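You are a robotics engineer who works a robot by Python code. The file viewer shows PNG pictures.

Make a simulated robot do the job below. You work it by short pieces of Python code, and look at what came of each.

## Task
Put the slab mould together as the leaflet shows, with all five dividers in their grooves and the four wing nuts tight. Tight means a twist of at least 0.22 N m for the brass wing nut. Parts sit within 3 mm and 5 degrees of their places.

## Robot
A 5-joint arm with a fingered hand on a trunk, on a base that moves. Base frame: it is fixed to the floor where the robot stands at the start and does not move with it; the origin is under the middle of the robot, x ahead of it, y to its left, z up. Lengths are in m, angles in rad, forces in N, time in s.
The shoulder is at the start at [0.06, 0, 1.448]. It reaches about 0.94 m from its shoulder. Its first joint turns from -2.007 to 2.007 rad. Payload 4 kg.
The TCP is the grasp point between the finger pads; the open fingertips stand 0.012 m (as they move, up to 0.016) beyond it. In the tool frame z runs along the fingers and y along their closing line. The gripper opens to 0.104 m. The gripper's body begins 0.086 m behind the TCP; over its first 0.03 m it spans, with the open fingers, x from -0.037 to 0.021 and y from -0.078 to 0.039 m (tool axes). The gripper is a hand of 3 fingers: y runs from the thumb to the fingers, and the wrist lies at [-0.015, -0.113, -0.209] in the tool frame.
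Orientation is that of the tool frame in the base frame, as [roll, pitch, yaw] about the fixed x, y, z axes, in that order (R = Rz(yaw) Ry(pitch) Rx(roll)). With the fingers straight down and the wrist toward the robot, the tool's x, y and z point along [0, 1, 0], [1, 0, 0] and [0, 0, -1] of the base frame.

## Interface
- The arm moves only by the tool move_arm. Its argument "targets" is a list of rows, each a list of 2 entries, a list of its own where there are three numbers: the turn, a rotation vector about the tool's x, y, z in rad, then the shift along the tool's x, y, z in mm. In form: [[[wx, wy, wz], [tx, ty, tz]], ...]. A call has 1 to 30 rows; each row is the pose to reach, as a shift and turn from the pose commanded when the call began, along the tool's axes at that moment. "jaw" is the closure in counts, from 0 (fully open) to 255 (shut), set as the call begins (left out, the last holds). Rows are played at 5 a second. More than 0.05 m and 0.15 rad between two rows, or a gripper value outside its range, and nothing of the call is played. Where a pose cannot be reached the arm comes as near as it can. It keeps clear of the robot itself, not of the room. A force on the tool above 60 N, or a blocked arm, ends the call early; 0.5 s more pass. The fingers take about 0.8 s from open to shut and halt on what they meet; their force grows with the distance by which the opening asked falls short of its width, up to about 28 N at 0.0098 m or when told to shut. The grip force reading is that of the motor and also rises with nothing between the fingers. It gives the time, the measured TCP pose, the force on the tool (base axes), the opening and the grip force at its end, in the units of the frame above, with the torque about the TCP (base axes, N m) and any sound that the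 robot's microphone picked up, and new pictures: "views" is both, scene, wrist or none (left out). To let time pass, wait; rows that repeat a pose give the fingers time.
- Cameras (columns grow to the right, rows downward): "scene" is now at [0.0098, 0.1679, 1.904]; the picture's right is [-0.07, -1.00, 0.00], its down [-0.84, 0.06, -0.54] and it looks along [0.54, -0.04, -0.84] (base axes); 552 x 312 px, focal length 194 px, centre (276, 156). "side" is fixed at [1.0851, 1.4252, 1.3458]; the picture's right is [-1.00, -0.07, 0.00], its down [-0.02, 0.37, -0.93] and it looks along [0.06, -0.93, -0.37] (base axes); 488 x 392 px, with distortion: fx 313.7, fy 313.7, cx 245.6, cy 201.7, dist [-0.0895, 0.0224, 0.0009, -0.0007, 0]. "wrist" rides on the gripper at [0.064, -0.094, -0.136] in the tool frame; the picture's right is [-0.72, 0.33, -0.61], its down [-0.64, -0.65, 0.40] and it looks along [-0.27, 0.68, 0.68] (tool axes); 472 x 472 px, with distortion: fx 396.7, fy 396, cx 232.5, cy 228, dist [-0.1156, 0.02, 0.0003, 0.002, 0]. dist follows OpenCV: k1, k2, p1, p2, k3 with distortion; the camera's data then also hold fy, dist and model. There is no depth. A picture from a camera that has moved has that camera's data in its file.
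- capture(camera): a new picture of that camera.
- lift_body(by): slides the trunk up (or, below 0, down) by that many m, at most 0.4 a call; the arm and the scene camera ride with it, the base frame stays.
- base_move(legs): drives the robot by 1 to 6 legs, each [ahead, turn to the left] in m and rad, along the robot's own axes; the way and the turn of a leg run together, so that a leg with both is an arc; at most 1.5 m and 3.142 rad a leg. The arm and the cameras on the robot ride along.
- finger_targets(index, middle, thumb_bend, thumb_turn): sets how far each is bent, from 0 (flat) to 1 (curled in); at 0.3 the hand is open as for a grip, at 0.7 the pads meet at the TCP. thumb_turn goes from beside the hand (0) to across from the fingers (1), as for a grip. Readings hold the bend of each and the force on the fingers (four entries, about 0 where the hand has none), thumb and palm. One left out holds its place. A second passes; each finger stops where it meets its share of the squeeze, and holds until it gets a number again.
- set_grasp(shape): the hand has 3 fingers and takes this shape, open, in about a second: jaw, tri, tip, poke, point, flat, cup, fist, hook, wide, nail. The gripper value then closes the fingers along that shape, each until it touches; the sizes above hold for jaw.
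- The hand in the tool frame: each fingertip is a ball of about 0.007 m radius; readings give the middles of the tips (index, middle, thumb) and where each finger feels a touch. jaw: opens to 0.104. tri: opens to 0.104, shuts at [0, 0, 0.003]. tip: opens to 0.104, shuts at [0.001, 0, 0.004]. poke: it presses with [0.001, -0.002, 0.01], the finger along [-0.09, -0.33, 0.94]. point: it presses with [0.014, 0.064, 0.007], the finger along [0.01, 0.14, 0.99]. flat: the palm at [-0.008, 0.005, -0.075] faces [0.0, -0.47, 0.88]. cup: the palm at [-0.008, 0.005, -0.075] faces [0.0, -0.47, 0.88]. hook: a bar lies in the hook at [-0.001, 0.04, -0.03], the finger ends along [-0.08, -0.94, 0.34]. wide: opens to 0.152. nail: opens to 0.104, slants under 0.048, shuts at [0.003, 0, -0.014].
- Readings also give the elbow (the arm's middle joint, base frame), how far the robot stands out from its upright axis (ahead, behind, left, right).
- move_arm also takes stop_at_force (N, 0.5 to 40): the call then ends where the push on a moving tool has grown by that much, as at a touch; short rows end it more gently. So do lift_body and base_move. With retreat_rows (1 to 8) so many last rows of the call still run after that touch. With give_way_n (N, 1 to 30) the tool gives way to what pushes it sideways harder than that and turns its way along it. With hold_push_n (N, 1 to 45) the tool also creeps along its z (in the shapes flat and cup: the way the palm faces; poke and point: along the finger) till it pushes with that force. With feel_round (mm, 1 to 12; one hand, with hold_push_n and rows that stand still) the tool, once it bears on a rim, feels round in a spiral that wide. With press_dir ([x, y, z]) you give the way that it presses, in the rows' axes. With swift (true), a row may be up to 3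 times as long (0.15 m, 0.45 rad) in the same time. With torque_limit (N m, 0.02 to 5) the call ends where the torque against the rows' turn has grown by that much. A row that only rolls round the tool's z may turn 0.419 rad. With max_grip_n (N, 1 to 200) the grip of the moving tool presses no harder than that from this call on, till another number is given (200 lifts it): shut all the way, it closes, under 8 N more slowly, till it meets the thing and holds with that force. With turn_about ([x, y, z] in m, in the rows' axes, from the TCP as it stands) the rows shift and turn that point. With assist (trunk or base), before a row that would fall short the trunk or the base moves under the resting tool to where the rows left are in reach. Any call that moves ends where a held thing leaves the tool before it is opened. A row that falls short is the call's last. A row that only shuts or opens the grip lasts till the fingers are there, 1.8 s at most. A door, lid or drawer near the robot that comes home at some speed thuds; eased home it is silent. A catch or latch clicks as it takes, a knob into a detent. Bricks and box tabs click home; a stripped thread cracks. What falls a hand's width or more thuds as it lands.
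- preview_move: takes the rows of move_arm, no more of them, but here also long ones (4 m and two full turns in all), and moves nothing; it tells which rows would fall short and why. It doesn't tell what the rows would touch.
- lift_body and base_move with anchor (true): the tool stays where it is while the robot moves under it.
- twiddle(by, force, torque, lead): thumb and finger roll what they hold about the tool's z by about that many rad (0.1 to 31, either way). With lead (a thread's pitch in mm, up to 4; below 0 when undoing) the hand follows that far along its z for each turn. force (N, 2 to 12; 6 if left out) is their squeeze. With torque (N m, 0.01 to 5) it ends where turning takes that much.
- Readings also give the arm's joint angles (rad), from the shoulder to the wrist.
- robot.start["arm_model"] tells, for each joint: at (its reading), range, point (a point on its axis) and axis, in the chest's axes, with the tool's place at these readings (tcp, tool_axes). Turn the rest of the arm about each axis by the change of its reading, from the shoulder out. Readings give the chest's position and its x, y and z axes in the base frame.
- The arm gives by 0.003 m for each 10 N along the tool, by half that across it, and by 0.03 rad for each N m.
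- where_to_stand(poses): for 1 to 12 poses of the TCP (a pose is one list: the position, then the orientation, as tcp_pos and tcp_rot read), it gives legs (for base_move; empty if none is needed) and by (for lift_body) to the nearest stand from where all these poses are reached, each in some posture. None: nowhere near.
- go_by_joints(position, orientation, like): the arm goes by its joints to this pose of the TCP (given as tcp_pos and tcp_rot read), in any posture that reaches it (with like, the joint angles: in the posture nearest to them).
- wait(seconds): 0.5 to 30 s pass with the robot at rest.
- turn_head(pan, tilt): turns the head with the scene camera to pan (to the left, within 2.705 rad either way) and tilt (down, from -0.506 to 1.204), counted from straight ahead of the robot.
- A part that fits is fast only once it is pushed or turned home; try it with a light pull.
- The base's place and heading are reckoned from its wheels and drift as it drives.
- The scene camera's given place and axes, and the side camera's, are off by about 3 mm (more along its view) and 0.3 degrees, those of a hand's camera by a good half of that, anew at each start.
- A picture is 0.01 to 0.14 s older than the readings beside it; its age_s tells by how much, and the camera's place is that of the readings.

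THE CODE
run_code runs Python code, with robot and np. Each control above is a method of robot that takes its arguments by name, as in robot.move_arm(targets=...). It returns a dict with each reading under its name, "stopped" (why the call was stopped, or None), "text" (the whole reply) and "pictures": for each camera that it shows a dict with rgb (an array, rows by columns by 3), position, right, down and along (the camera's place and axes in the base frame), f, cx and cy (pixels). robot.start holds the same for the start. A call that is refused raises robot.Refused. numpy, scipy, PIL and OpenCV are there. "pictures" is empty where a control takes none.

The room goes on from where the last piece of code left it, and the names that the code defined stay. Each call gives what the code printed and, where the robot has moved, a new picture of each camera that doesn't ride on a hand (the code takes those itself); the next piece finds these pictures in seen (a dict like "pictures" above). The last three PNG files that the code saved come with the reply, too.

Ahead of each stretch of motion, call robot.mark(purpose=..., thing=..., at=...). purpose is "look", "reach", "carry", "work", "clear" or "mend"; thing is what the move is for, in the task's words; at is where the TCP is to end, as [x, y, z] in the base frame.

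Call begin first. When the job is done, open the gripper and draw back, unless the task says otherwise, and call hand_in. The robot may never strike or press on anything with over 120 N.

Request:
begin()

```text
The code runs in /workdir/runs/start0.
time_s: 0.0
tcp_pos: [0.2976, -0.1403, 1.0205]
tcp_rot: [-3.141, -0.005, 0.973]
wrist_force: [-0.3, -0.5, -0.2]
wrist_torque: [-0.01, 0.01, 0.04]
opening: 0.1035
grip_force: 0.0
shape: jaw
bend: [0.3, 0.3, 0.3, 0.97]
finger forces: [0.0, 0.0, 0.1, 0.0, 0.0, 0.1]
fingertips: [[0.006, 0.0583, 0.0025], [-0.0114, 0.0595, 0.0043], [0.0005, -0.0587, 0.002]]
joint angles: [0.59, 1.175, 0.0, 2.557, 0.0, -1.236, 0.009]
elbow: [0.3337, -0.1818, 1.5425]
trunk travel left (down, up): [-0.961, 0.029]
robot x, y, heading: [-0.0008, -0.0007, 0.0]
stands out: [0.416, 0.286, 0.326, 0.326]
chest position: [-0.0004, -0.0003, 1.4468]
chest axes: [[1.0, 0.0, 0.0], [0.0, 1.0, 0.0], [0.0, 0.0, 1.0]]
head pan, tilt: [-0.072, 0.995]
at 0 s; pictures: scene, side
```

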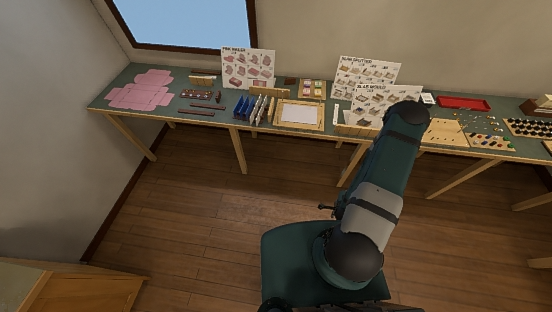

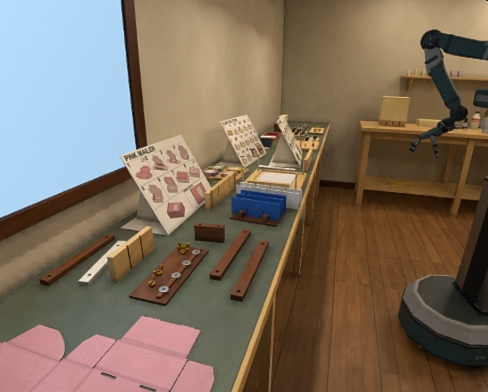

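```python
import numpy as np, cv2
from PIL import Image
print(robot.start.keys())
for k,v in robot.start.items():
    if k!='pictures': print(k, v)
for k,p in robot.start['pictures'].items():
    print(k,{a:b for a,b in p.items() if a!='rgb'})
def save(p,name,scale=3,crop=None):
    im=p['rgb'] if isinstance(p,dict) else p
    if crop: im=im[crop[1]:crop[3],crop[0]:crop[2]]
    im=cv2.resize(im,None,fx=scale,fy=scale,interpolation=cv2.INTER_CUBIC)
    Image.fromarray(im).save(name)
save(robot.start['pictures']['scene'],'a.png',4,(80,20,552,200))
save(robot.start['pictures']['side'],'b.png',4,(20,100,350,340))
```

```text
dict_keys(['stopped', 'text', 'time_s', 'tcp_pos', 'tcp_rot', 'wrist_force', 'wrist_torque', 'opening', 'grip_force', 'shape', 'bend', 'finger forces', 'fingertips', 'joint angles', 'elbow', 'trunk travel left (down, up)', 'robot x, y, heading', 'stands out', 'chest position', 'chest axes', 'head pan, tilt', 'pictures', 'arm_model'])
stopped None
text time_s: 0.0
tcp_pos: [0.2976, -0.1403, 1.0205]
tcp_rot: [-3.141, -0.005, 0.973]
wrist_force: [-0.3, -0.5, -0.2]
wrist_torque: [-0.01, 0.01, 0.04]
opening: 0.1035
grip_force: 0.0
shape: jaw
bend: [0.3, 0.3, 0.3, 0.97]
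finger forces: [0.0, 0.0, 0.1, 0.0, 0.0, 0.1]
fingertips: [[0.006, 0.0583, 0.0025], [-0.0114, 0.0595, 0.0043], [0.0005, -0.0587, 0.002]]
joint angles: [0.59, 1.175, 0.0, 2.557, 0.0, -1.236, 0.009]
elbow: [0.3337, -0.1818, 1.5425]
trunk travel left (down, up): [-0.961, 0.029]
robot x, y, heading: [-0.0008, -0.0007, 0.0]
stands out: [0.416, 0.286, 0.326, 0.326]
chest position: [-0.0004, -0.0003, 1.4468]
chest axes: [[1.0, 0.0, 0.0], [0.0, 1.0, 0.0], [0.0, 0.0, 1.0]]
head pan, tilt: [-0.072, 0.995]
time_s 0.0
tcp_pos [0.2976, -0.1403, 1.0205]
tcp_rot [-3.141, -0.005, 0.973]
wrist_force [-0.3, -0.5, -0.2]
wrist_torque [-0.01, 0.01, 0.04]
opening 0.1035
grip_force 0.0
shape jaw
bend [0.3, 0.3, 0.3, 0.97]
finger forces [0.0, 0.0, 0.1, 0.0, 0.0, 0.1]
fingertips [[0.006, 0.0583, 0.0025], [-0.0114, 0.0595, 0.0043], [0.0005, -0.0587, 0.002]]
joint angles [0.59, 1.175, 0.0, 2.557, 0.0, -1.236, 0.009]
elbow [0.3337, -0.1818, 1.5425]
trunk travel left (down, up) [-0.961, 0.029]
robot x, y, heading [-0.0008, -0.0007, 0.0]
stands out [0.416, 0.286, 0.326, 0.326]
chest position [-0.0004, -0.0003, 1.4468]
chest axes [[1.0, 0.0, 0.0], [0.0, 1.0, 0.0], [0.0, 0.0, 1.0]]
head pan, tilt [-0.072, 0.995]
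arm_model {'at': [0.58957, 1.17496, 0.0, 2.55743, -0.00017, -1.23657, 0.00855], 'range': [[-1.95477, 1.95477], [-0.31416, 2.70526], [0.0, 0.0], [0.03491, 2.56563], [0.0, 0.0], [-2.00713, 2.00713], [-3.00197, 3.00197]], 'point': [[0.06, 0.0, -0.0999], [0.06, 0.0, 0.0001], [0.138, -0.0522, 0.0393], [0.3322, -0.1821, 0.0964], [0.3055, -0.1642, -0.0186], [0.1938, -0.0896, -0.2189], [0.2288, -0.113, -0.2748]], 'axis': [[0.0, 0.0, -1.0], [0.5561, 0.8311, 0.0], [0.0, 0.0, 0.0], [0.5561, 0.8311, 0.0], [0.0, 0.0, 0.0], [0.5561, 0.8311, 0.0], [0.5002, -0.3346, -0.7986]], 'slides': [False, False, False, False, False, False, False], 'tcp': [0.2968, -0.1399, -0.4281], 'tool_axes': [[0.5617, 0.8273, 0.0052], [0.8273, -0.5618, 0.0], [0.0029, 0.0043, -1.0]]}
scene {'position': array([0.0098, 0.1679, 1.904 ]), 'right': array([-0.0708, -0.9975,  0.    ]), 'down': array([-0.8368,  0.0594, -0.5443]), 'along': array([ 0.5429, -0.0386, -0.8389]), 'f': 193.8, 'cx': 276.0, 'cy': 156.0, 'age_s': 0.123}
wrist {'position': array([ 0.2543, -0.0341,  1.1551]), 'right': array([-0.1359, -0.7805,  0.6102]), 'down': array([-0.8991, -0.1616, -0.4068]), 'along': array([ 0.4161, -0.6039, -0.6799]), 'f': 396.7, 'cx': 232.5, 'cy': 228.0, 'fy': 396.0, 'dist': array([-0.1156,  0.02  ,  0.0003,  0.002 ,  0.    ]), 'model': 'radial', 'age_s': 0.13}
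side {'position': array([1.0851, 1.4252, 1.3458]), 'right': array([-0.9977, -0.068 ,  0.    ]), 'down': array([-0.0249,  0.3658, -0.9304]), 'along': array([ 0.0633, -0.9282, -0.3666]), 'f': 313.7, 'cx': 245.6, 'cy': 201.7, 'fy': 313.7, 'dist': array([-0.0895,  0.0224,  0.0009, -0.0007,  0.    ]), 'model': 'radial', 'age_s': 0.11}
at 0 s; pictures: a.png, b.png
```

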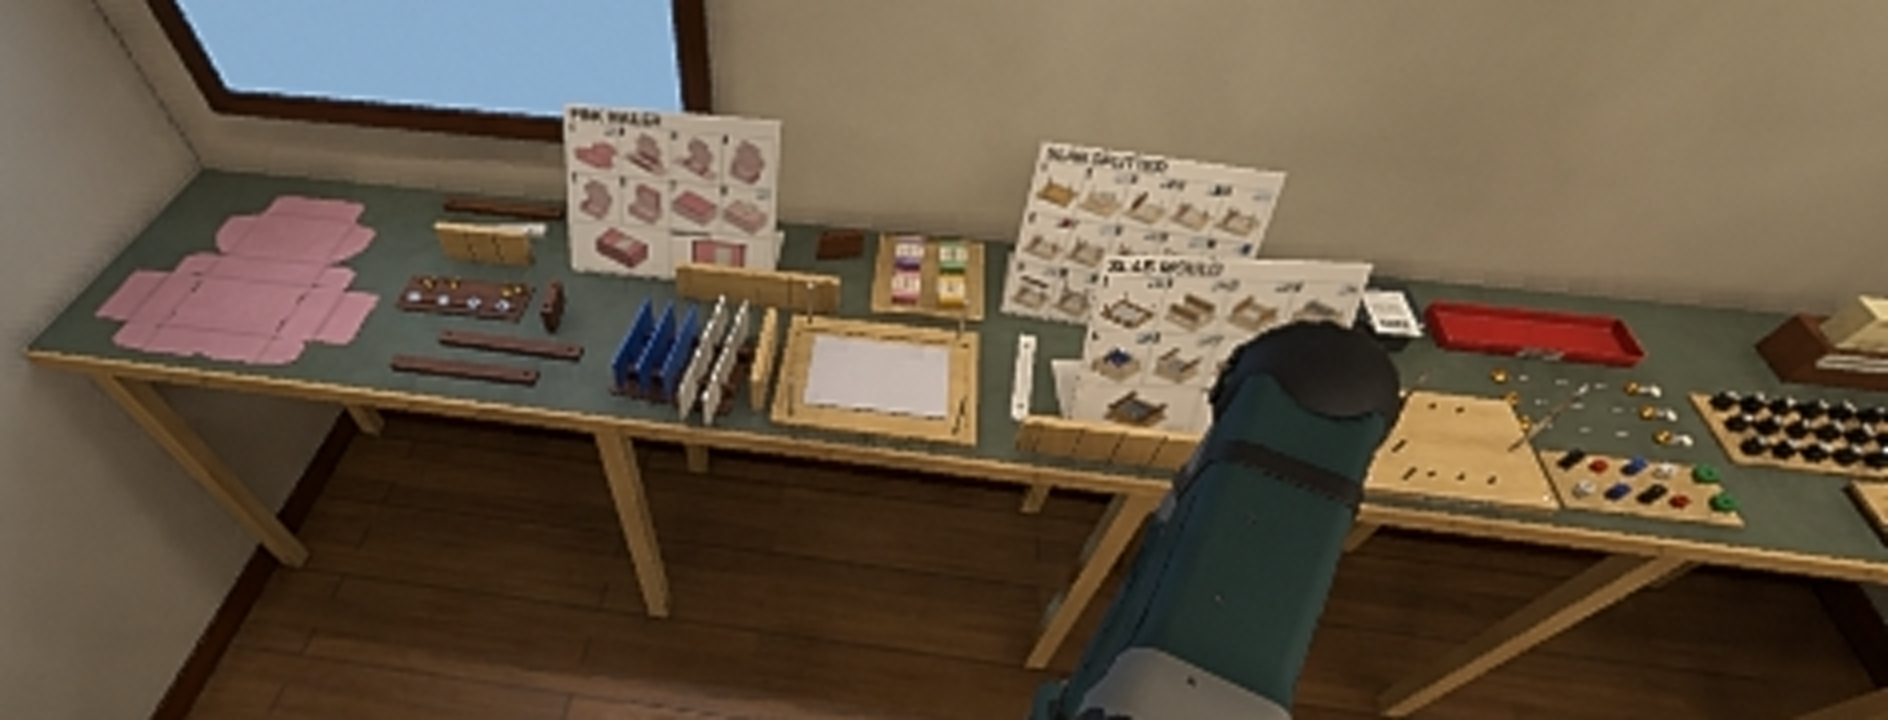

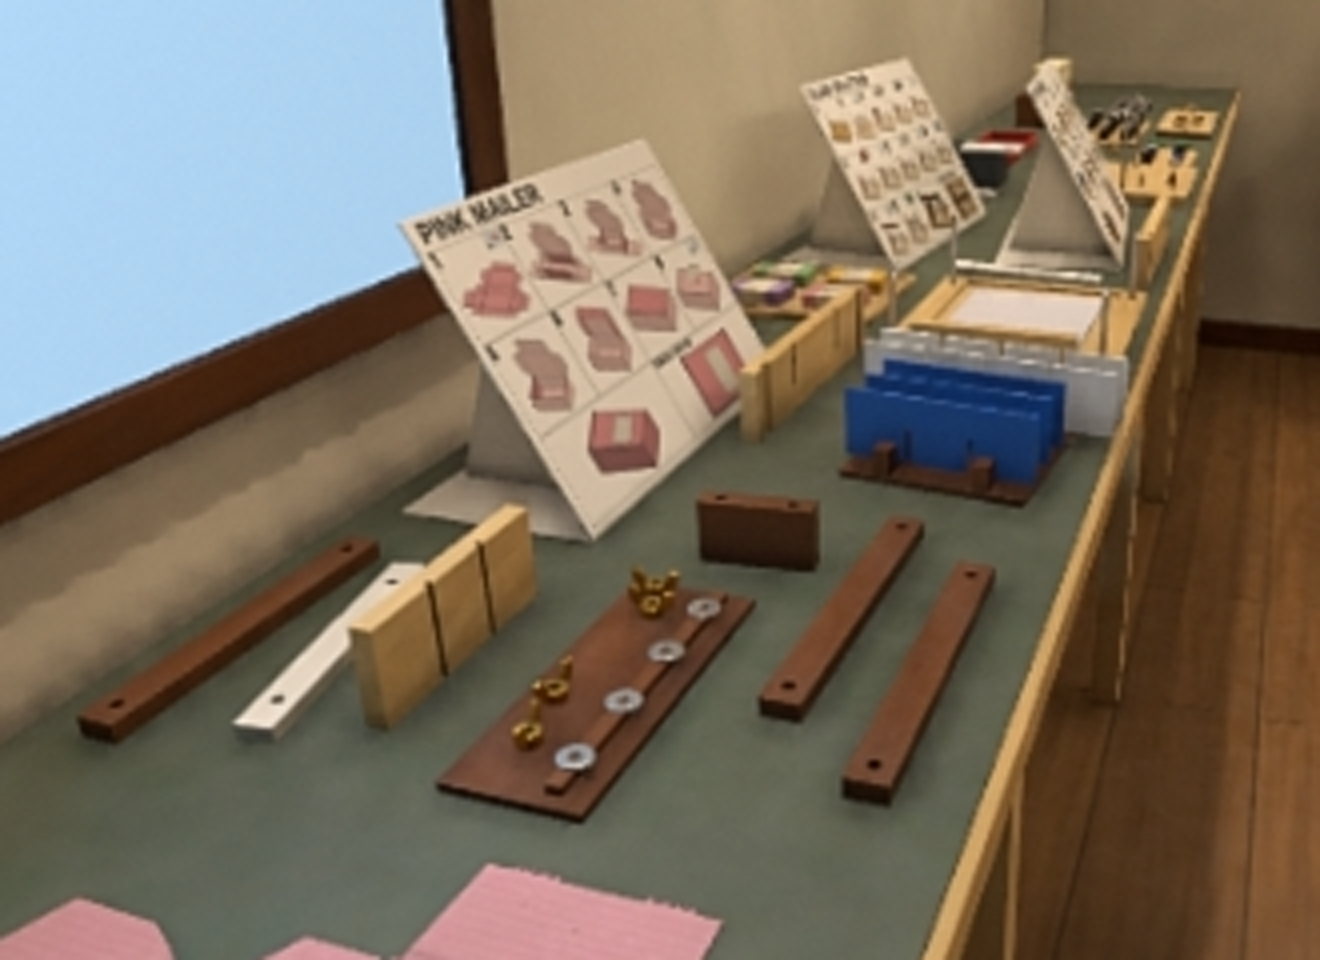

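```python
from scipy.spatial.transform import Rotation as Rot
def ray(p,u,v):
    fx=p['f']; fy=p.get('fy',fx)
    if 'dist' in p and p['dist'] is not None:
        K=np.array([[fx,0,p['cx']],[0,fy,p['cy']],[0,0,1.]])
        xy=cv2.undistortPointsIter(np.array([[[u,v]]],float),K,np.array(p['dist'],float),None,None,(cv2.TERM_CRITERIA_COUNT|cv2.TERM_CRITERIA_EPS,50,1e-9))[0,0]
    else: xy=np.array([(u-p['cx'])/fx,(v-p['cy'])/fy])
    d=xy[0]*np.array(p['right'])+xy[1]*np.array(p['down'])+np.array(p['along'])
    return np.array(p['position'],float),d/np.linalg.norm(d)
def onz(p,u,v,z):
    o,d=ray(p,u,v); return o+d*(z-o[2])/d[2]
def proj(p,X):
    X=np.atleast_2d(np.array(X,float))-np.array(p['position'])
    x=X@np.array(p['right']);y=X@np.array(p['down']);z=X@np.array(p['along'])
    x=x/z;y=y/z
    if 'dist' in p and p['dist'] is not None:
        k1,k2,p1,p2,k3=p['dist']; r2=x*x+y*y; f=1+k1*r2+k2*r2*r2+k3*r2**3
        x,y=x*f+2*p1*x*y+p2*(r2+2*x*x), y*f+p1*(r2+2*y*y)+2*p2*x*y
    return np.stack([p['cx']+p['f']*x,p['cy']+p.get('fy',p['f'])*y],1)
def tri(obs):
    A=np.zeros((3,3));b=np.zeros(3);rs=[]
    for p,u,v in obs:
        o,d=ray(p,u,v);M=np.eye(3)-np.outer(d,d);A+=M;b+=M@o;rs.append((o,M))
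    X=np.linalg.solve(A,b)
    return X,[round(float(np.linalg.norm(M@(X-o))),4) for o,M in rs]
np.set_printoptions(precision=4,suppress=True,linewidth=150)
S0=robot.start['pictures']['scene'];D0=robot.start['pictures']['side'];W0=robot.start['pictures']['wrist']
a=lambda u,v:(S0,80+(u+.5)/4-.5,20+(v+.5)/4-.5)
b=lambda u,v:(D0,20+(u+.5)/4-.5,100+(v+.5)/4-.5)
print('bar1 hole L',tri([a(402,363),b(874,765)]))
print('bar1 hole R',tri([a(527,375),b(972,574)]))
print('bar2 hole L',tri([a(452,338),b(788,686)]))
print('bar2 hole R',tri([a(571,351),b(902,526)]))
print('tray corner',tri([a(398,307),b(582,820)]))
print('mailer top',tri([a(567,104),b(400,222)]),tri([a(779,120),b(643,140)]))
save(W0,'a.png',2)
```

```text
bar1 hole L (array([1.1427, 0.8098, 0.8691]), [0.0034, 0.0034])
bar1 hole R (array([1.0896, 0.5712, 0.8713]), [0.0015, 0.0015])
bar2 hole L (array([1.2074, 0.7283, 0.8673]), [0.0036, 0.0036])
bar2 hole R (array([1.1486, 0.4948, 0.8715]), [0.0023, 0.0023])
tray corner (array([1.312 , 0.8561, 0.8579]), [0.0001, 0.0001])
mailer top (array([1.5542, 0.4779, 1.1201]), [0.0018, 0.0018]) (array([1.4625, 0.0769, 1.1209]), [0.0006, 0.0006])
at 0 s; pictures: a.png
```

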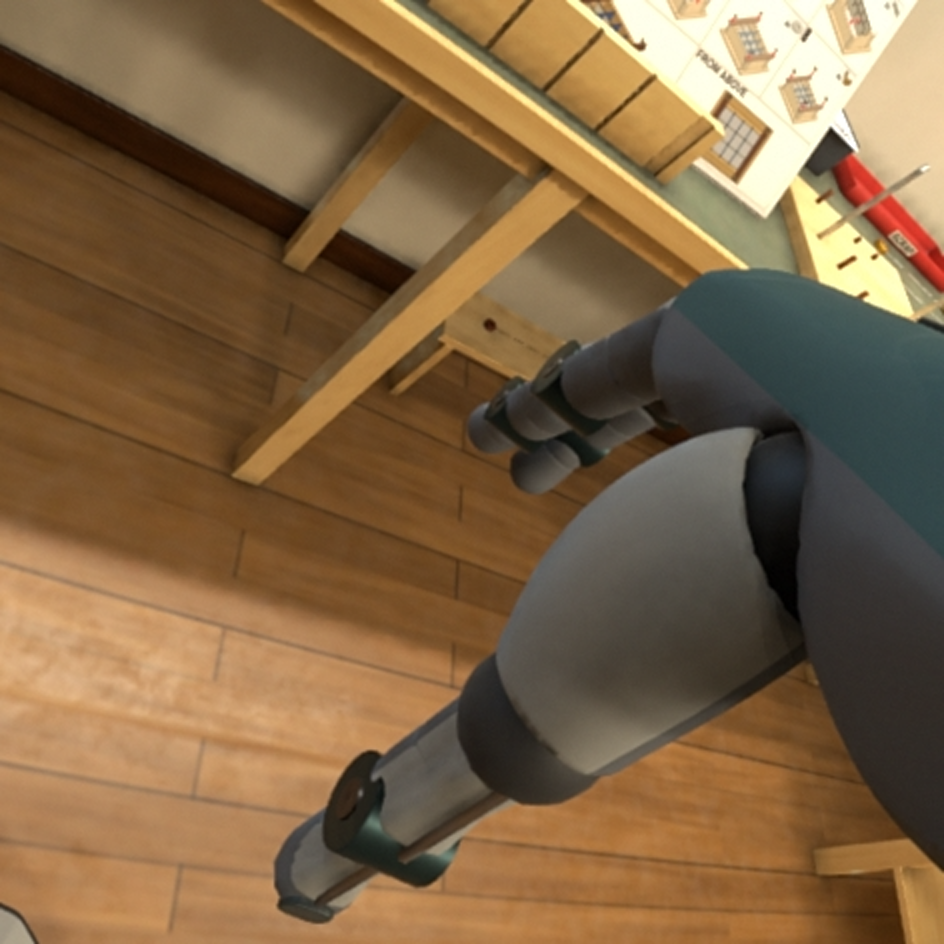

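```python
def ortho(p,z,xr,yr,res=0.002,grid=0.1,T=None):
    xs=np.arange(xr[1],xr[0],-res);ys=np.arange(yr[1],yr[0],-res)
    X,Y=np.meshgrid(xs,ys,indexing='ij')
    P=np.stack([X.ravel(),Y.ravel(),np.full(X.size,z)],1)
    if T is not None: P=P@T[:3,:3].T+T[:3,3]
    uv=proj(p,P).reshape(X.shape+(2,)).astype(np.float32)
    dd=(P-np.array(p['position'])); zz=dd@np.array(p['along']); bad=(zz<0.62*np.linalg.norm(dd,axis=1)*(1 if 'dist' in p else 0.1)).reshape(X.shape)
    uv[bad]=-10
    im=cv2.remap(p['rgb'],uv[...,0],uv[...,1],cv2.INTER_CUBIC)
    if grid:
        for x in np.arange(np.ceil(xr[0]/grid)*grid,xr[1],grid):
            r=int(round((xr[1]-x)/res)); cv2.line(im,(0,r),(12,r),(255,255,0),1); cv2.putText(im,'%.2f'%x,(14,r+4),0,0.4,(255,255,0),1)
            for y in np.arange(np.ceil(yr[0]/grid)*grid,yr[1],grid):
                c=int(round((yr[1]-y)/res)); cv2.drawMarker(im,(c,r),(0,255,255),cv2.MARKER_CROSS,5,1)
        for y in np.arange(np.ceil(yr[0]/grid)*grid,yr[1],grid):
            c=int(round((yr[1]-y)/res)); cv2.line(im,(c,0),(c,12),(255,255,0),1); cv2.putText(im,'%.2f'%y,(c-15,24),0,0.4,(255,255,0),1)
    return im
Image.fromarray(ortho(S0,0.855,(0.4,1.9),(-1.4,1.5),0.0016)).save('a.png')
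for u,v in [(30,352),(600,418),(1160,480),(1880,560)]:
    print(onz(*a(u,v),0.855))
for u,v in [(205,170),(860,228),(1750,300)]:
    print(onz(*a(u,v),0.855))
```

```text
[1.2345 1.5387 0.855 ]
[0.9861 0.4343 0.855 ]
[ 0.7763 -0.5273  0.855 ]
[ 0.5377 -1.6184  0.855 ]
[1.8357 1.4072 0.855 ]
[ 1.5064 -0.1025  0.855 ]
[ 1.1427 -1.8757  0.855 ]
at 0 s; pictures: a.png
```

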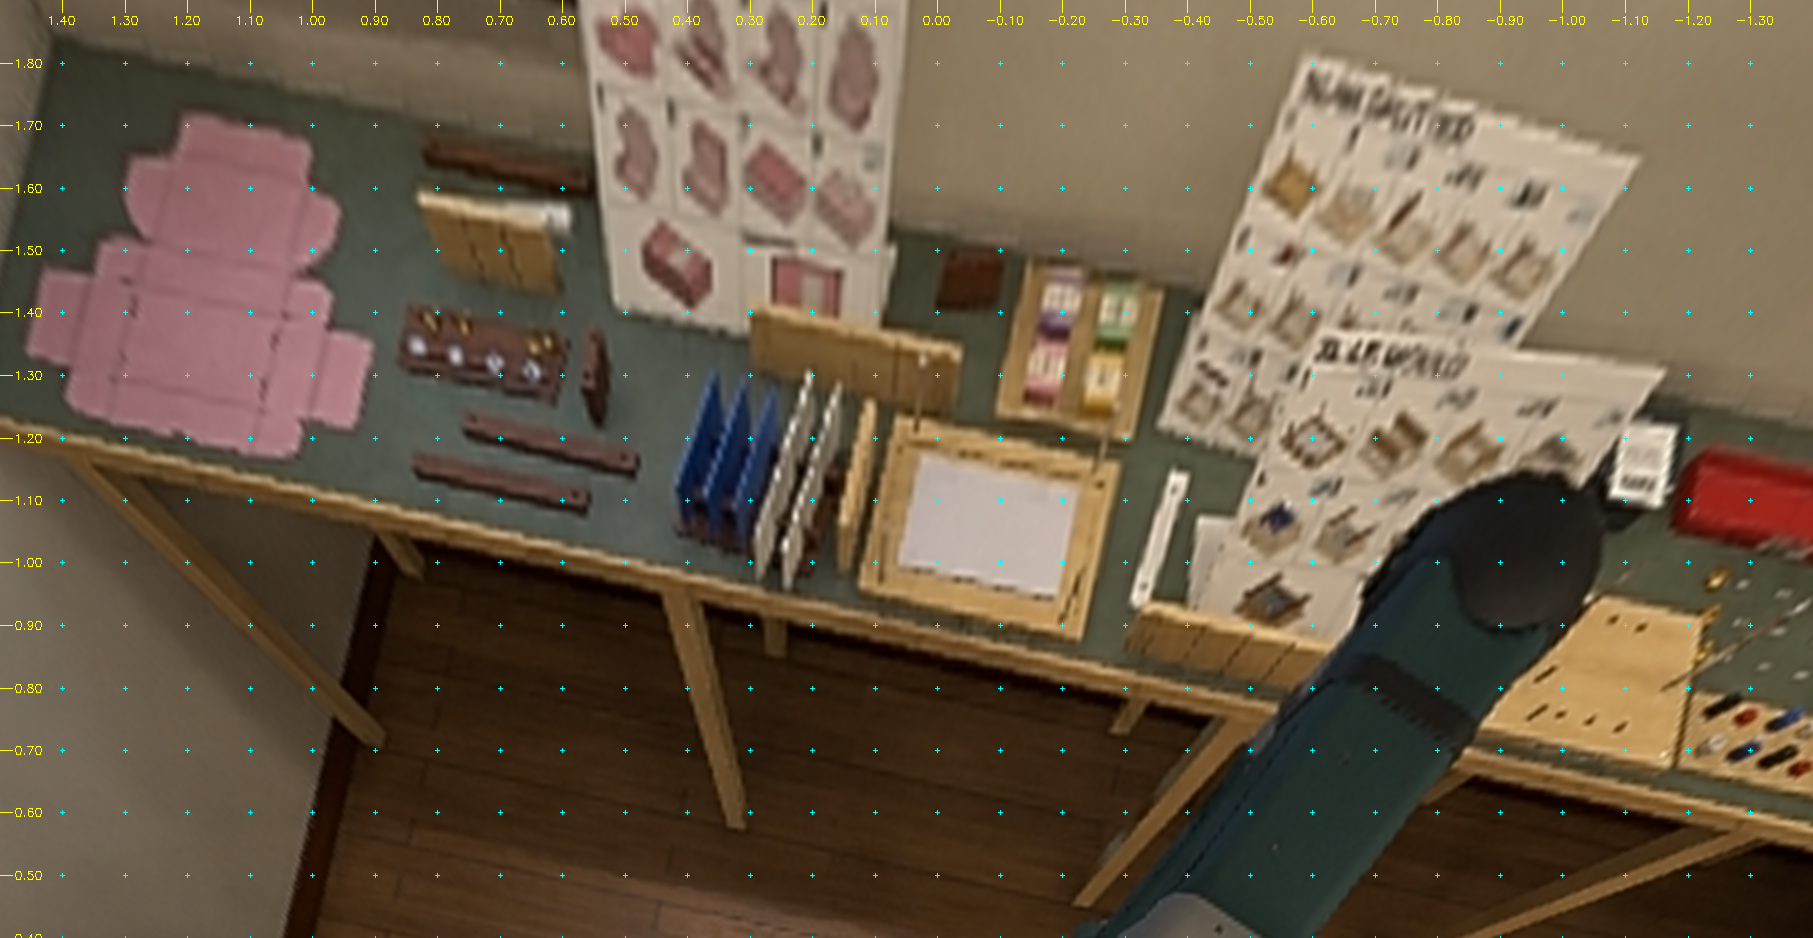

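```python
save(D0,'a.png',3)
save(S0,'b.png',3)
AM=robot.start['arm_model']
q_at=np.array(AM['at']);AP=np.array(AM['point']);AX=np.array(AM['axis']);QR=np.array(AM['range'])
T_at=np.eye(4);T_at[:3,:3]=np.array(AM['tool_axes']).T;T_at[:3,3]=AM['tcp']
U_,_,V_=np.linalg.svd(T_at[:3,:3]);T_at[:3,:3]=U_@V_
JI=[0,1,3,5,6]
def fk(q,full=False):
    T=np.eye(4);pts={}
    for i in JI:
        pts[i]=(T@np.r_[AP[i],1])[:3]
        R=Rot.from_rotvec(AX[i]/np.linalg.norm(AX[i])*(q[i]-q_at[i])).as_matrix()
        M=np.eye(4);M[:3,:3]=R;M[:3,3]=AP[i]-R@AP[i];T=T@M
    return (T@T_at,pts) if full else T@T_at
Tz,pts=fk(np.zeros(7),True);print(Tz,pts)
Ti=np.linalg.inv(T_at)
print('wrist pt in tool',Ti@np.r_[AP[5],1],'roll pt',Ti@np.r_[AP[6],1],'roll axis',Ti[:3,:3]@AX[6])
for (u,v) in [(243,172),(262,133),(338,183),(425,198)]:
    X=onz(S0,u,v,0);print(X, X[0]*0.9765-X[1]*0.2153, X[0]*0.2153+X[1]*0.9765)
print([m for m in dir(robot) if not m.startswith('_')])
```

```text
[[ 0.0001 -0.7986  0.6018  0.0954]
 [ 1.      0.0001 -0.      0.0151]
 [-0.      0.6018  0.7986  0.9294]
 [ 0.      0.      0.      1.    ]] {0: array([ 0.06  ,  0.    , -0.0999]), 1: array([0.06  , 0.    , 0.0001]), 3: array([0.0974, 0.    , 0.3394]), 5: array([ 0.06  , -0.0001,  0.694 ]), 6: array([ 0.0601, -0.    ,  0.764 ])}
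wrist pt in tool [-0.0152 -0.1135 -0.2093  1.    ] roll pt [-0.0151 -0.0714 -0.1534  1.    ] roll axis [0.     0.6018 0.7986]
[1.0565 0.4612 0.    ] 0.9323553530872846 0.6778373124102828
[ 1.6016  0.2328 -0.    ] 1.5137961688738049 0.5721849146628947
[ 0.85   -0.5595 -0.    ] 0.9505045201496052 -0.3633002574593699
[ 0.6209 -1.4093  0.    ] 0.9097502474441229 -1.2425240951859329
['Refused', 'start']
at 0 s; pictures: a.png, b.png
```

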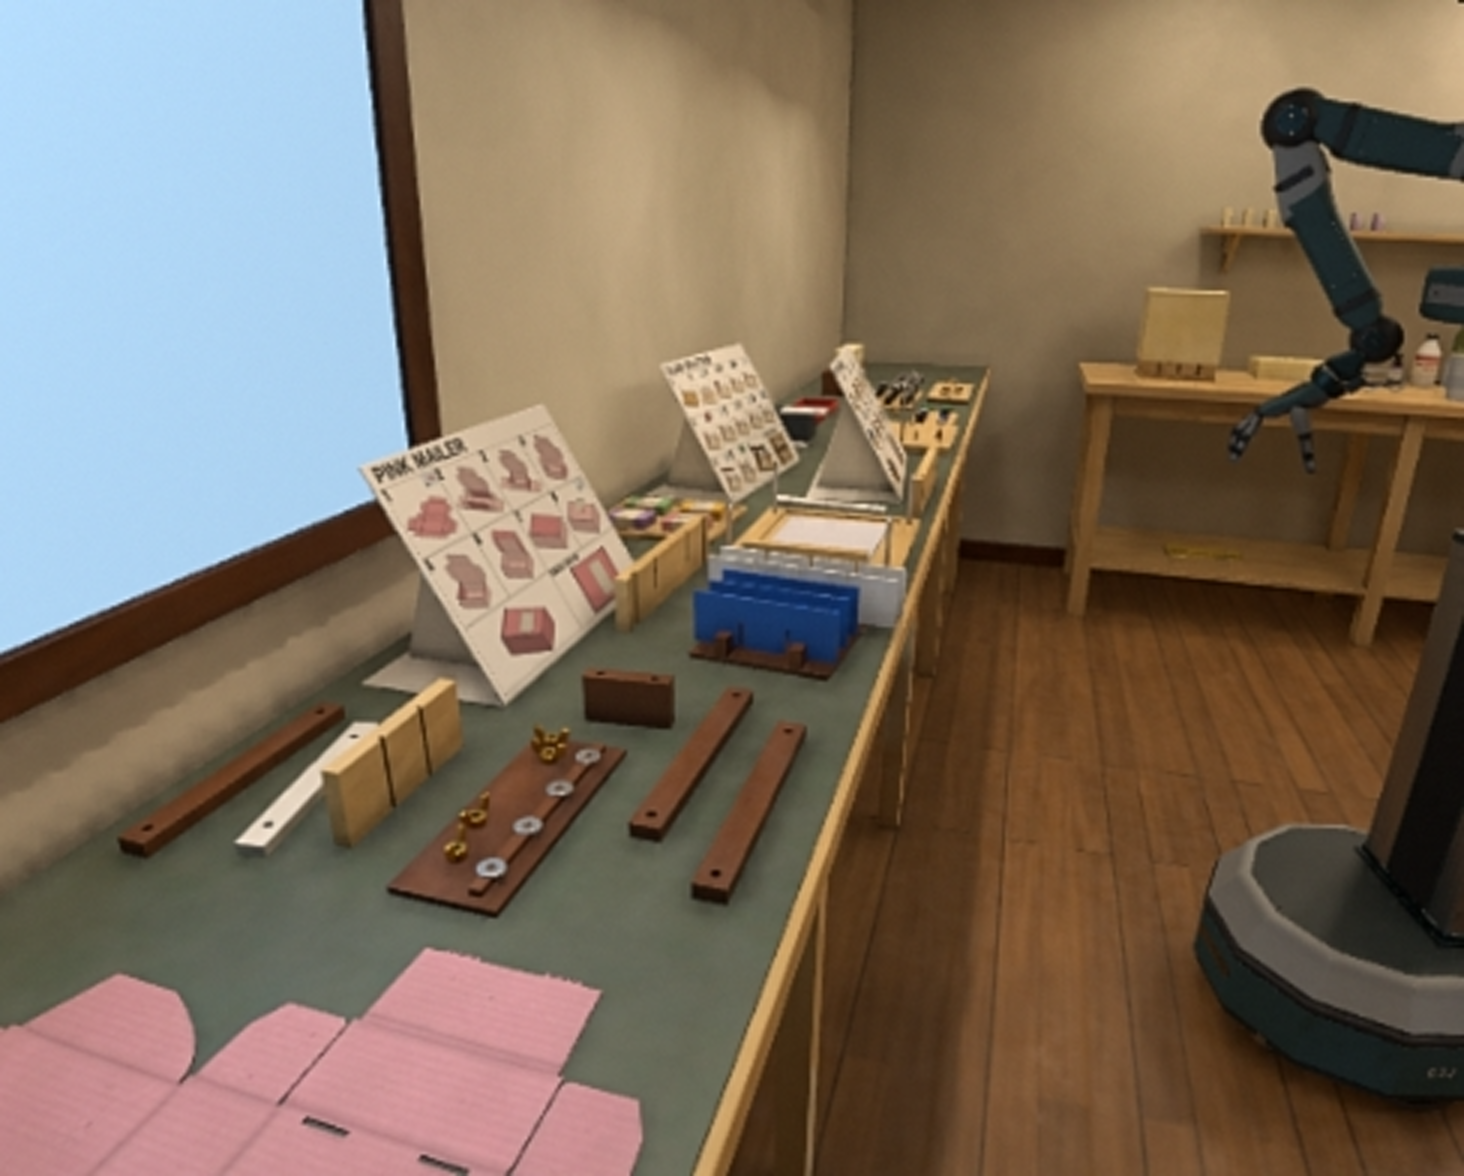

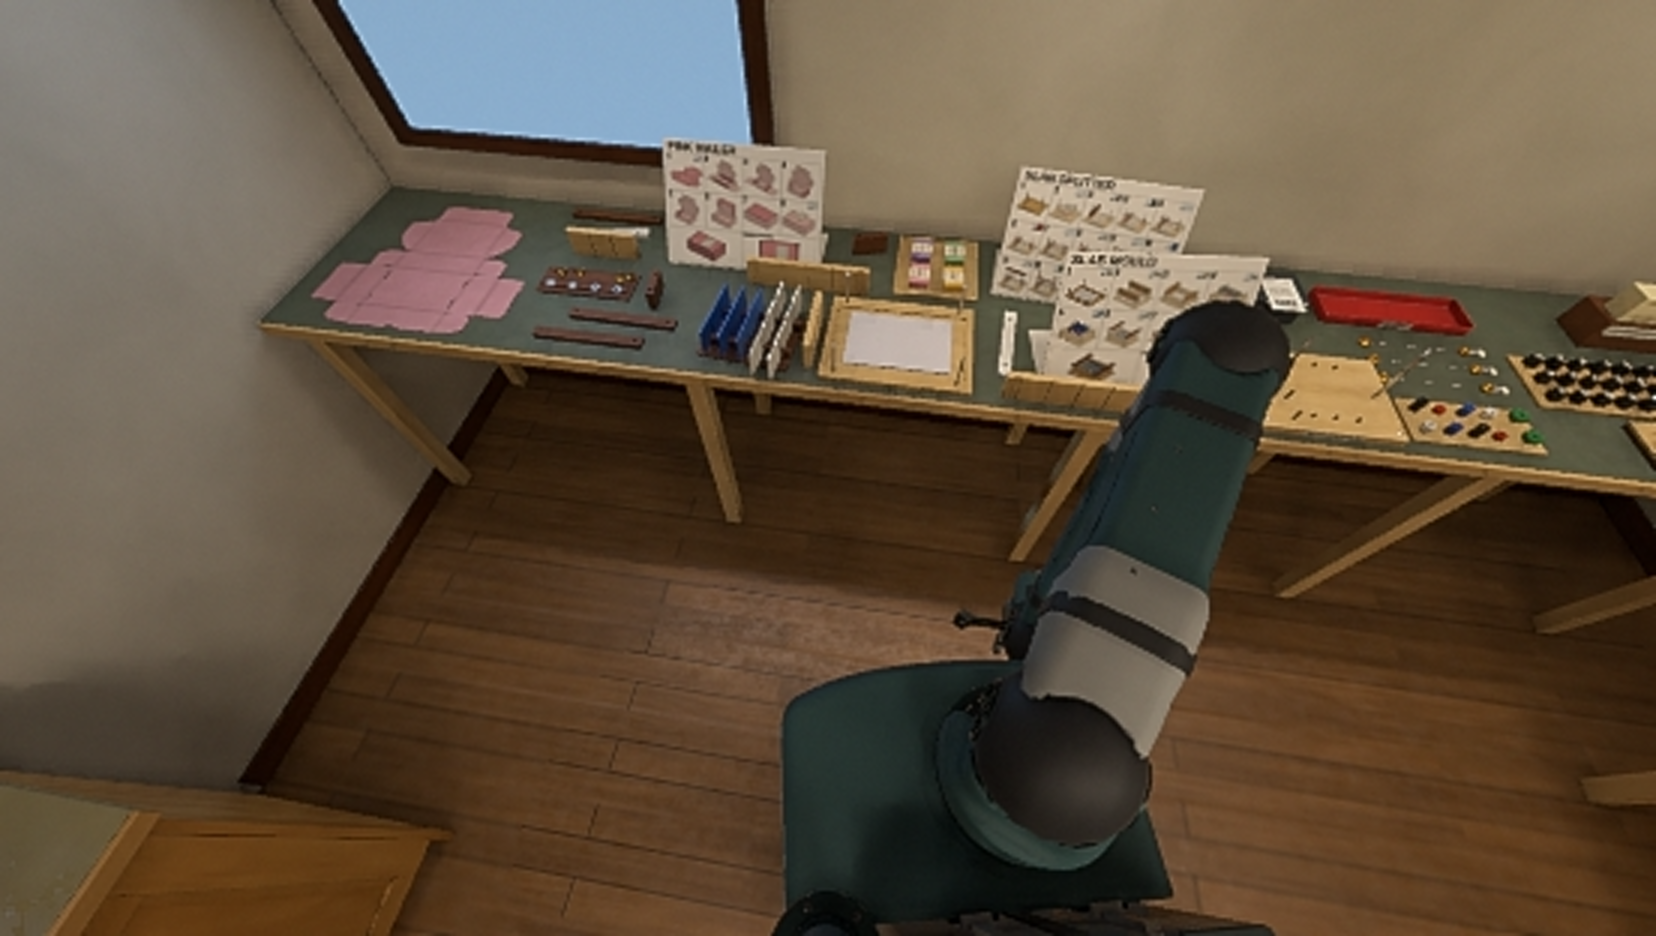

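```python
from scipy.optimize import least_squares
import pickle,os
def Tm(R=np.eye(3),p=(0,0,0)):
    T=np.eye(4);T[:3,:3]=R;T[:3,3]=p;return T
def Rz(a): return Rot.from_rotvec([0,0,a]).as_matrix()
def Rv(v): return Rot.from_rotvec(v).as_matrix()
def rv(R): return Rot.from_matrix(R).as_rotvec()
inv=np.linalg.inv
def P2(x,y,h): return Tm(Rz(h),(x,y,0))
def ap(T,X): return np.array(X,float)@T[:3,:3].T+T[:3,3]
G=P2(0,0,0.217)      # odometry -> bench frame W (u away from the robot, v to the left)
ST=dict(robot.start); EPOCH=0; PICS=[]; LOG=[]
def wrap(a): return (a+np.pi)%(2*np.pi)-np.pi
def tcpO(s=None):
    s=s or ST; return Tm(Rot.from_euler('xyz',s['tcp_rot']).as_matrix(),s['tcp_pos'])
def chestO(s=None):
    s=s or ST; h=s['robot x, y, heading'][2]; return Tm(Rz(h),s['chest position'])
def tcpW(s=None): return G@tcpO(s)
def chestW(s=None): return G@chestO(s)
def baseW(s=None):
    x,y,h=(s or ST)['robot x, y, heading'];T=G@P2(x,y,h);return np.array([T[0,3],T[1,3],np.arctan2(T[1,0],T[0,0])])
def q7(q5): q=np.zeros(7);q[JI]=q5;return q
def ik(Tc,q0,w=(1,1,1),wp=1000.):
    # Tc in chest frame; w: weights of the orientation error about the tool's axes
    def f(x):
        T=fk(q7(x)); return np.r_[(T[:3,3]-Tc[:3,3])*wp, rv(Tc[:3,:3].T@T[:3,:3])*np.array(w)]
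    lo,hi=QR[JI,0],QR[JI,1]
    r=least_squares(f,np.clip(np.array(q0)[JI],lo+1e-4,hi-1e-4),bounds=(lo,hi),xtol=1e-10,ftol=1e-10)
    T=fk(q7(r.x)); return q7(r.x),np.linalg.norm(T[:3,3]-Tc[:3,3]),rv(Tc[:3,:3].T@T[:3,:3])
def Rtool(yaz,phi=0,pitch=0):
    # tool y at azimuth yaz (W), z down, tilted by phi about y toward the left of y, pitch lifts the fingers forward
    R0=np.array([[0,1,0],[1,0,0],[0,0,-1.]]).T
    return Rz(yaz)@Rv([0,-pitch,0])@Rv([phi,0,0])@R0
def upd(r,tag=''):
    global ST
    if 'tcp_pos' in r: ST={k:v for k,v in r.items() if k!='pictures'}
    LOG.append((tag,{k:v for k,v in r.items() if k!='pictures'}))
    for k,p in r.get('pictures',{}).items():
        p=dict(p);p['cam']=k;p['epoch']=EPOCH;p['G']=G.copy();p['st']=dict(ST);p['id']=len(PICS);p['tag']=tag;PICS.append(p)
    return r
def toW(p,Gm=None):
    Gm=p['G'] if Gm is None else Gm
    if p.get('cam')=='side': Gm=P2(0,0,0.217)
    q=dict(p);q['position']=ap(Gm,p['position'])
    for k in('right','down','along'): q[k]=Gm[:3,:3]@np.array(p[k])
    return q
def cap(c='wrist',tag=''):
    upd(robot.capture(camera=c),tag);return PICS[-1]
def show(r=None):
    s=r or ST;T=tcpW(s)
    print('t',s['time_s'],'stop',s.get('stopped'),'| tcpW',T[:3,3],'y',T[:3,1],'z',T[:3,2],'| F',G[:3,:3]@np.array(s['wrist_force']),'M',G[:3,:3]@np.array(s['wrist_torque']),'open',s['opening'],'grip',s['grip_force'],'| q',np.array(s['joint angles'])[JI],'base',baseW(s),'chest z',s['chest position'][2])
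def mark(purpose,thing,atW): robot.mark(purpose=purpose,thing=thing,at=[float(x) for x in ap(inv(G),atW)])
upd(robot.start,'start')
print(Rtool(0),Rtool(-np.pi/2,0.7))
s3=lambda u,v:(toW(PICS[0]),(u+.5)/3-.5,(v+.5)/3-.5)
d3=lambda u,v:(toW(PICS[2]),(u+.5)/3-.5,(v+.5)/3-.5)
print([p['cam'] for p in PICS])
print('leaflet TL',tri([s3(1068,253),d3(829,362)]),'TR',tri([s3(1268,258),d3(847,347)]))
print('base front',[onz(*d3(1197,935),z) for z in (0.1,0.15,0.2)])
print('base left',[onz(*d3(1400,1100),z) for z in (0.03,0.06)])
show()
```

```text
[[ 0.  1.  0.]
 [ 1.  0.  0.]
 [ 0.  0. -1.]] [[ 0.7648  0.      0.6442]
 [ 0.     -1.      0.    ]
 [ 0.6442  0.     -0.7648]]
['scene', 'wrist', 'side']
leaflet TL (array([ 1.0978, -0.1828,  1.121 ]), [0.0053, 0.0053]) TR (array([ 1.1413, -0.6016,  1.1124]), [0.0024, 0.0024])
base front [array([0.293 , 0.0142, 0.1   ]), array([0.3115, 0.0789, 0.15  ]), array([0.3299, 0.1436, 0.2   ])]
base left [array([-0.0132,  0.2778,  0.03  ]), array([0.0042, 0.3085, 0.06  ])]
t 0.0 stop None | tcpW [ 0.3208 -0.0729  1.0205] y [ 0.9284 -0.3717 -0.0006] z [ 0.0013  0.0049 -1.    ] | F [-0.1853 -0.5529 -0.2   ] M [-0.0119  0.0076  0.04  ] open 0.1035 grip 0.0 | q [ 0.59   1.175  2.557 -1.236  0.009] base [-0.0006 -0.0009  0.217 ] chest z 1.4468
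at 0 s; pictures: none, as the robot has not moved
```

```python
Sw,Ww,Dw=[toW(p) for p in PICS[:3]]
print('near wall right end bottom',onz(Ww,665/2,182/2,0.855),'top',[onz(Ww,714/2,124/2,z) for z in (0.92,0.93,0.94)])
print('grooves bottom',[onz(Ww,u/2,v/2,0.855) for u,v in[(488,47),(543,91),(597,130)]])
print('left end bottom',onz(Sw,80+1016/4,20+448/4,0.855))
Tc_=tcpO(robot.start); w=robot.start['pictures']['wrist']
CAM=inv(Tc_)@Tm(np.array([w['right'],w['down'],w['along']]).T,w['position']);print(CAM)
def simcam(TW):
    C=TW@CAM;return dict(position=C[:3,3],right=C[:3,0],down=C[:3,1],along=C[:3,2],f=396.7,fy=396.,cx=232.5,cy=228.,dist=w['dist'])
LF=np.array([[1.098,-.183,1.12],[1.141,-.60,1.12],[1.0,-.615,.86],[.957,-.197,.86]])
ch=P2(0.42,-0.225,-np.pi/2);ch[2,3]=1.447
im=w['rgb'].copy()
for i,(az,r,z,pit) in enumerate([(-0.3,0.40,1.15,0),(-0.3,0.42,1.10,0.15),(-0.15,0.38,1.12,0.15)]):
    p=np.array([0.42+r*np.cos(az)-0.015*np.sin(az),-0.285+r*np.sin(az)+0.015*np.cos(az),z]);T=Tm(Rtool(az,0,pit),p)
    q,e,er=ik(inv(ch)@T,[-1.3,1,0,2,0,-1,0]);print(p,q[JI],e,er)
    cv2.polylines(im,[proj(simcam(T),LF).astype(np.int32)],True,[(255,0,0),(0,255,0),(0,0,255)][i],1)
    print(proj(simcam(T),LF))
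save(im,'a.png',2)
```

```text
near wall right end bottom [ 0.9228 -0.4369  0.855 ] top [array([ 0.9554, -0.4416,  0.92  ]), array([ 0.9257, -0.4219,  0.93  ]), array([ 0.8959, -0.4022,  0.94  ])]
grooves bottom [array([ 0.9213, -0.2051,  0.855 ]), array([ 0.9169, -0.2697,  0.855 ]), array([ 0.9208, -0.3391,  0.855 ])]
left end bottom [ 0.9046 -0.1083  0.855 ]
[[-0.7186 -0.6416 -0.2684  0.0641]
 [ 0.3266 -0.652   0.6842 -0.0956]
 [-0.614   0.404   0.6782 -0.1342]
 [ 0.      0.      0.      1.    ]]
[ 0.8066 -0.3889  1.15  ] [-1.2707  0.5851  2.4698 -0.5591 -0.0002] 1.509032194538802e-10 [ 0.     -0.0001  0.0001]
[[  31.6847 -132.0188]
 [ 373.269   117.4976]
 [ 241.4047  287.4247]
 [ -81.9379  176.0153]]
[ 0.8257 -0.3948  1.1   ] [-1.2707  0.8371  2.411  -0.9023 -0.0002] 2.0840539515698776e-10 [ 0.     -0.0001  0.0001]
[[  21.6675 -159.6263]
 [ 369.1741  127.2673]
 [ 236.3511  315.8293]
 [-132.8757  189.2332]]
[ 0.798 -0.327  1.12 ] [-1.4206  0.7664  2.5525 -0.9731 -0.0002] 2.601172506861317e-10 [ 0.     -0.0001  0.0001]
[[149.1971 -44.5901]
 [408.9184 192.3101]
 [275.5456 352.1918]
 [-13.6528 212.4566]]
at 0 s; pictures: a.png
```

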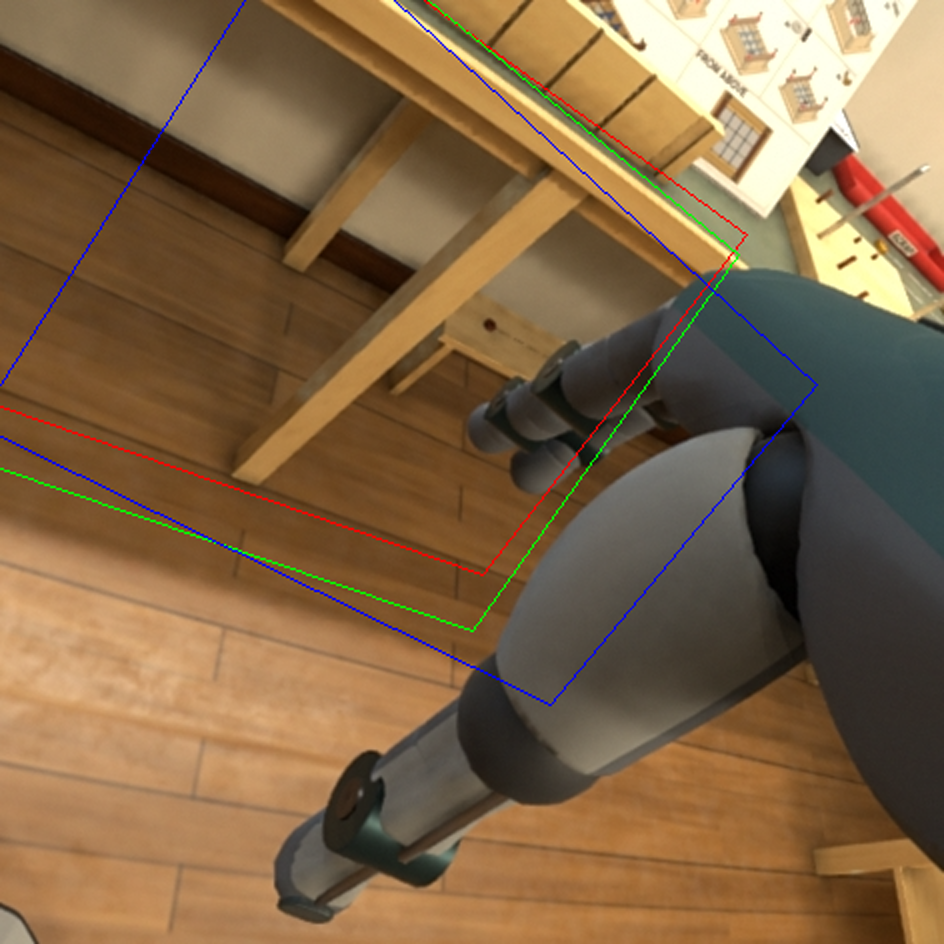

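```python
def drive_end(b,legs):
    x,y,h=b
    for d,t in legs:
        if abs(t)<1e-9: x+=d*np.cos(h);y+=d*np.sin(h)
        else: r=d/t;x+=r*(np.sin(h+t)-np.sin(h));y-=r*(np.cos(h+t)-np.cos(h));h+=t
    return np.array([x,y,h])
def drive(legs,tag='drive',**kw):
    global EPOCH
    EPOCH+=1
    r=robot.base_move(legs=[[float(a),float(b)] for a,b in legs],**kw);upd(r,tag);show(r);return r
b0=baseW();tgt=np.array([0.42,-0.227,-np.pi/2])
f=lambda x:drive_end(b0,[[x[0],0],[x[1],tgt[2]-b0[2]]])[:2]-tgt[:2]
x=least_squares(f,[0.1,0.4]).x;legs=[[x[0],0],[x[1],tgt[2]-b0[2]]];print(legs)
mark('look','the slab mould leaflet',[0.81,-0.39,1.15])
r=drive(legs);print(r['text'])
```

```text
[[np.float64(0.11185094586368467), 0], [np.float64(0.4580961371693654), np.float64(-1.7877963267948966)]]
t 5.4 stop None | tcpW [ 0.2659 -0.5265  1.0194] y [-0.6052 -0.7961 -0.0006] z [ 0.0035 -0.0019 -1.    ] | F [-0.3045 -0.4767 -0.5   ] M [0.0271 0.0162 0.    ] open 0.1035 grip 0.0 | q [ 0.59   1.176  2.557 -1.236  0.009] base [ 0.4245 -0.2389 -1.622 ] chest z 1.4489
time_s: 5.4
tcp_pos: [0.1463, -0.5714, 1.0194]
tcp_rot: [-3.141, -0.004, -0.867]
wrist_force: [-0.4, -0.4, -0.5]
wrist_torque: [0.03, 0.01, 0.0]
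opening: 0.1035
grip_force: 0.0
shape: jaw
bend: [0.3, 0.3, 0.3, 0.97]
finger forces: [0.0, 0.0, 0.0, 0.0, 0.1, 0.0]
fingertips: [[0.006, 0.0583, 0.0025], [-0.0114, 0.0595, 0.0043], [0.0005, -0.0587, 0.002]]
joint angles: [0.59, 1.176, 0.0, 2.557, 0.0, -1.236, 0.009]
elbow: [0.0975, -0.596, 1.5458]
trunk travel left (down, up): [-0.961, 0.029]
robot x, y, heading: [0.3631, -0.3247, -1.839]
stands out: [0.417, 0.286, 0.326, 0.326]
chest position: [0.3607, -0.3229, 1.4489]
chest axes: [[-0.2685, -0.9633, -0.0006], [0.9633, -0.2685, 0.0001], [-0.0003, -0.0006, 1.0]]
head pan, tilt: [-0.072, 0.995]
cut short: leg 2
at 5 s; pictures: scene, side
```

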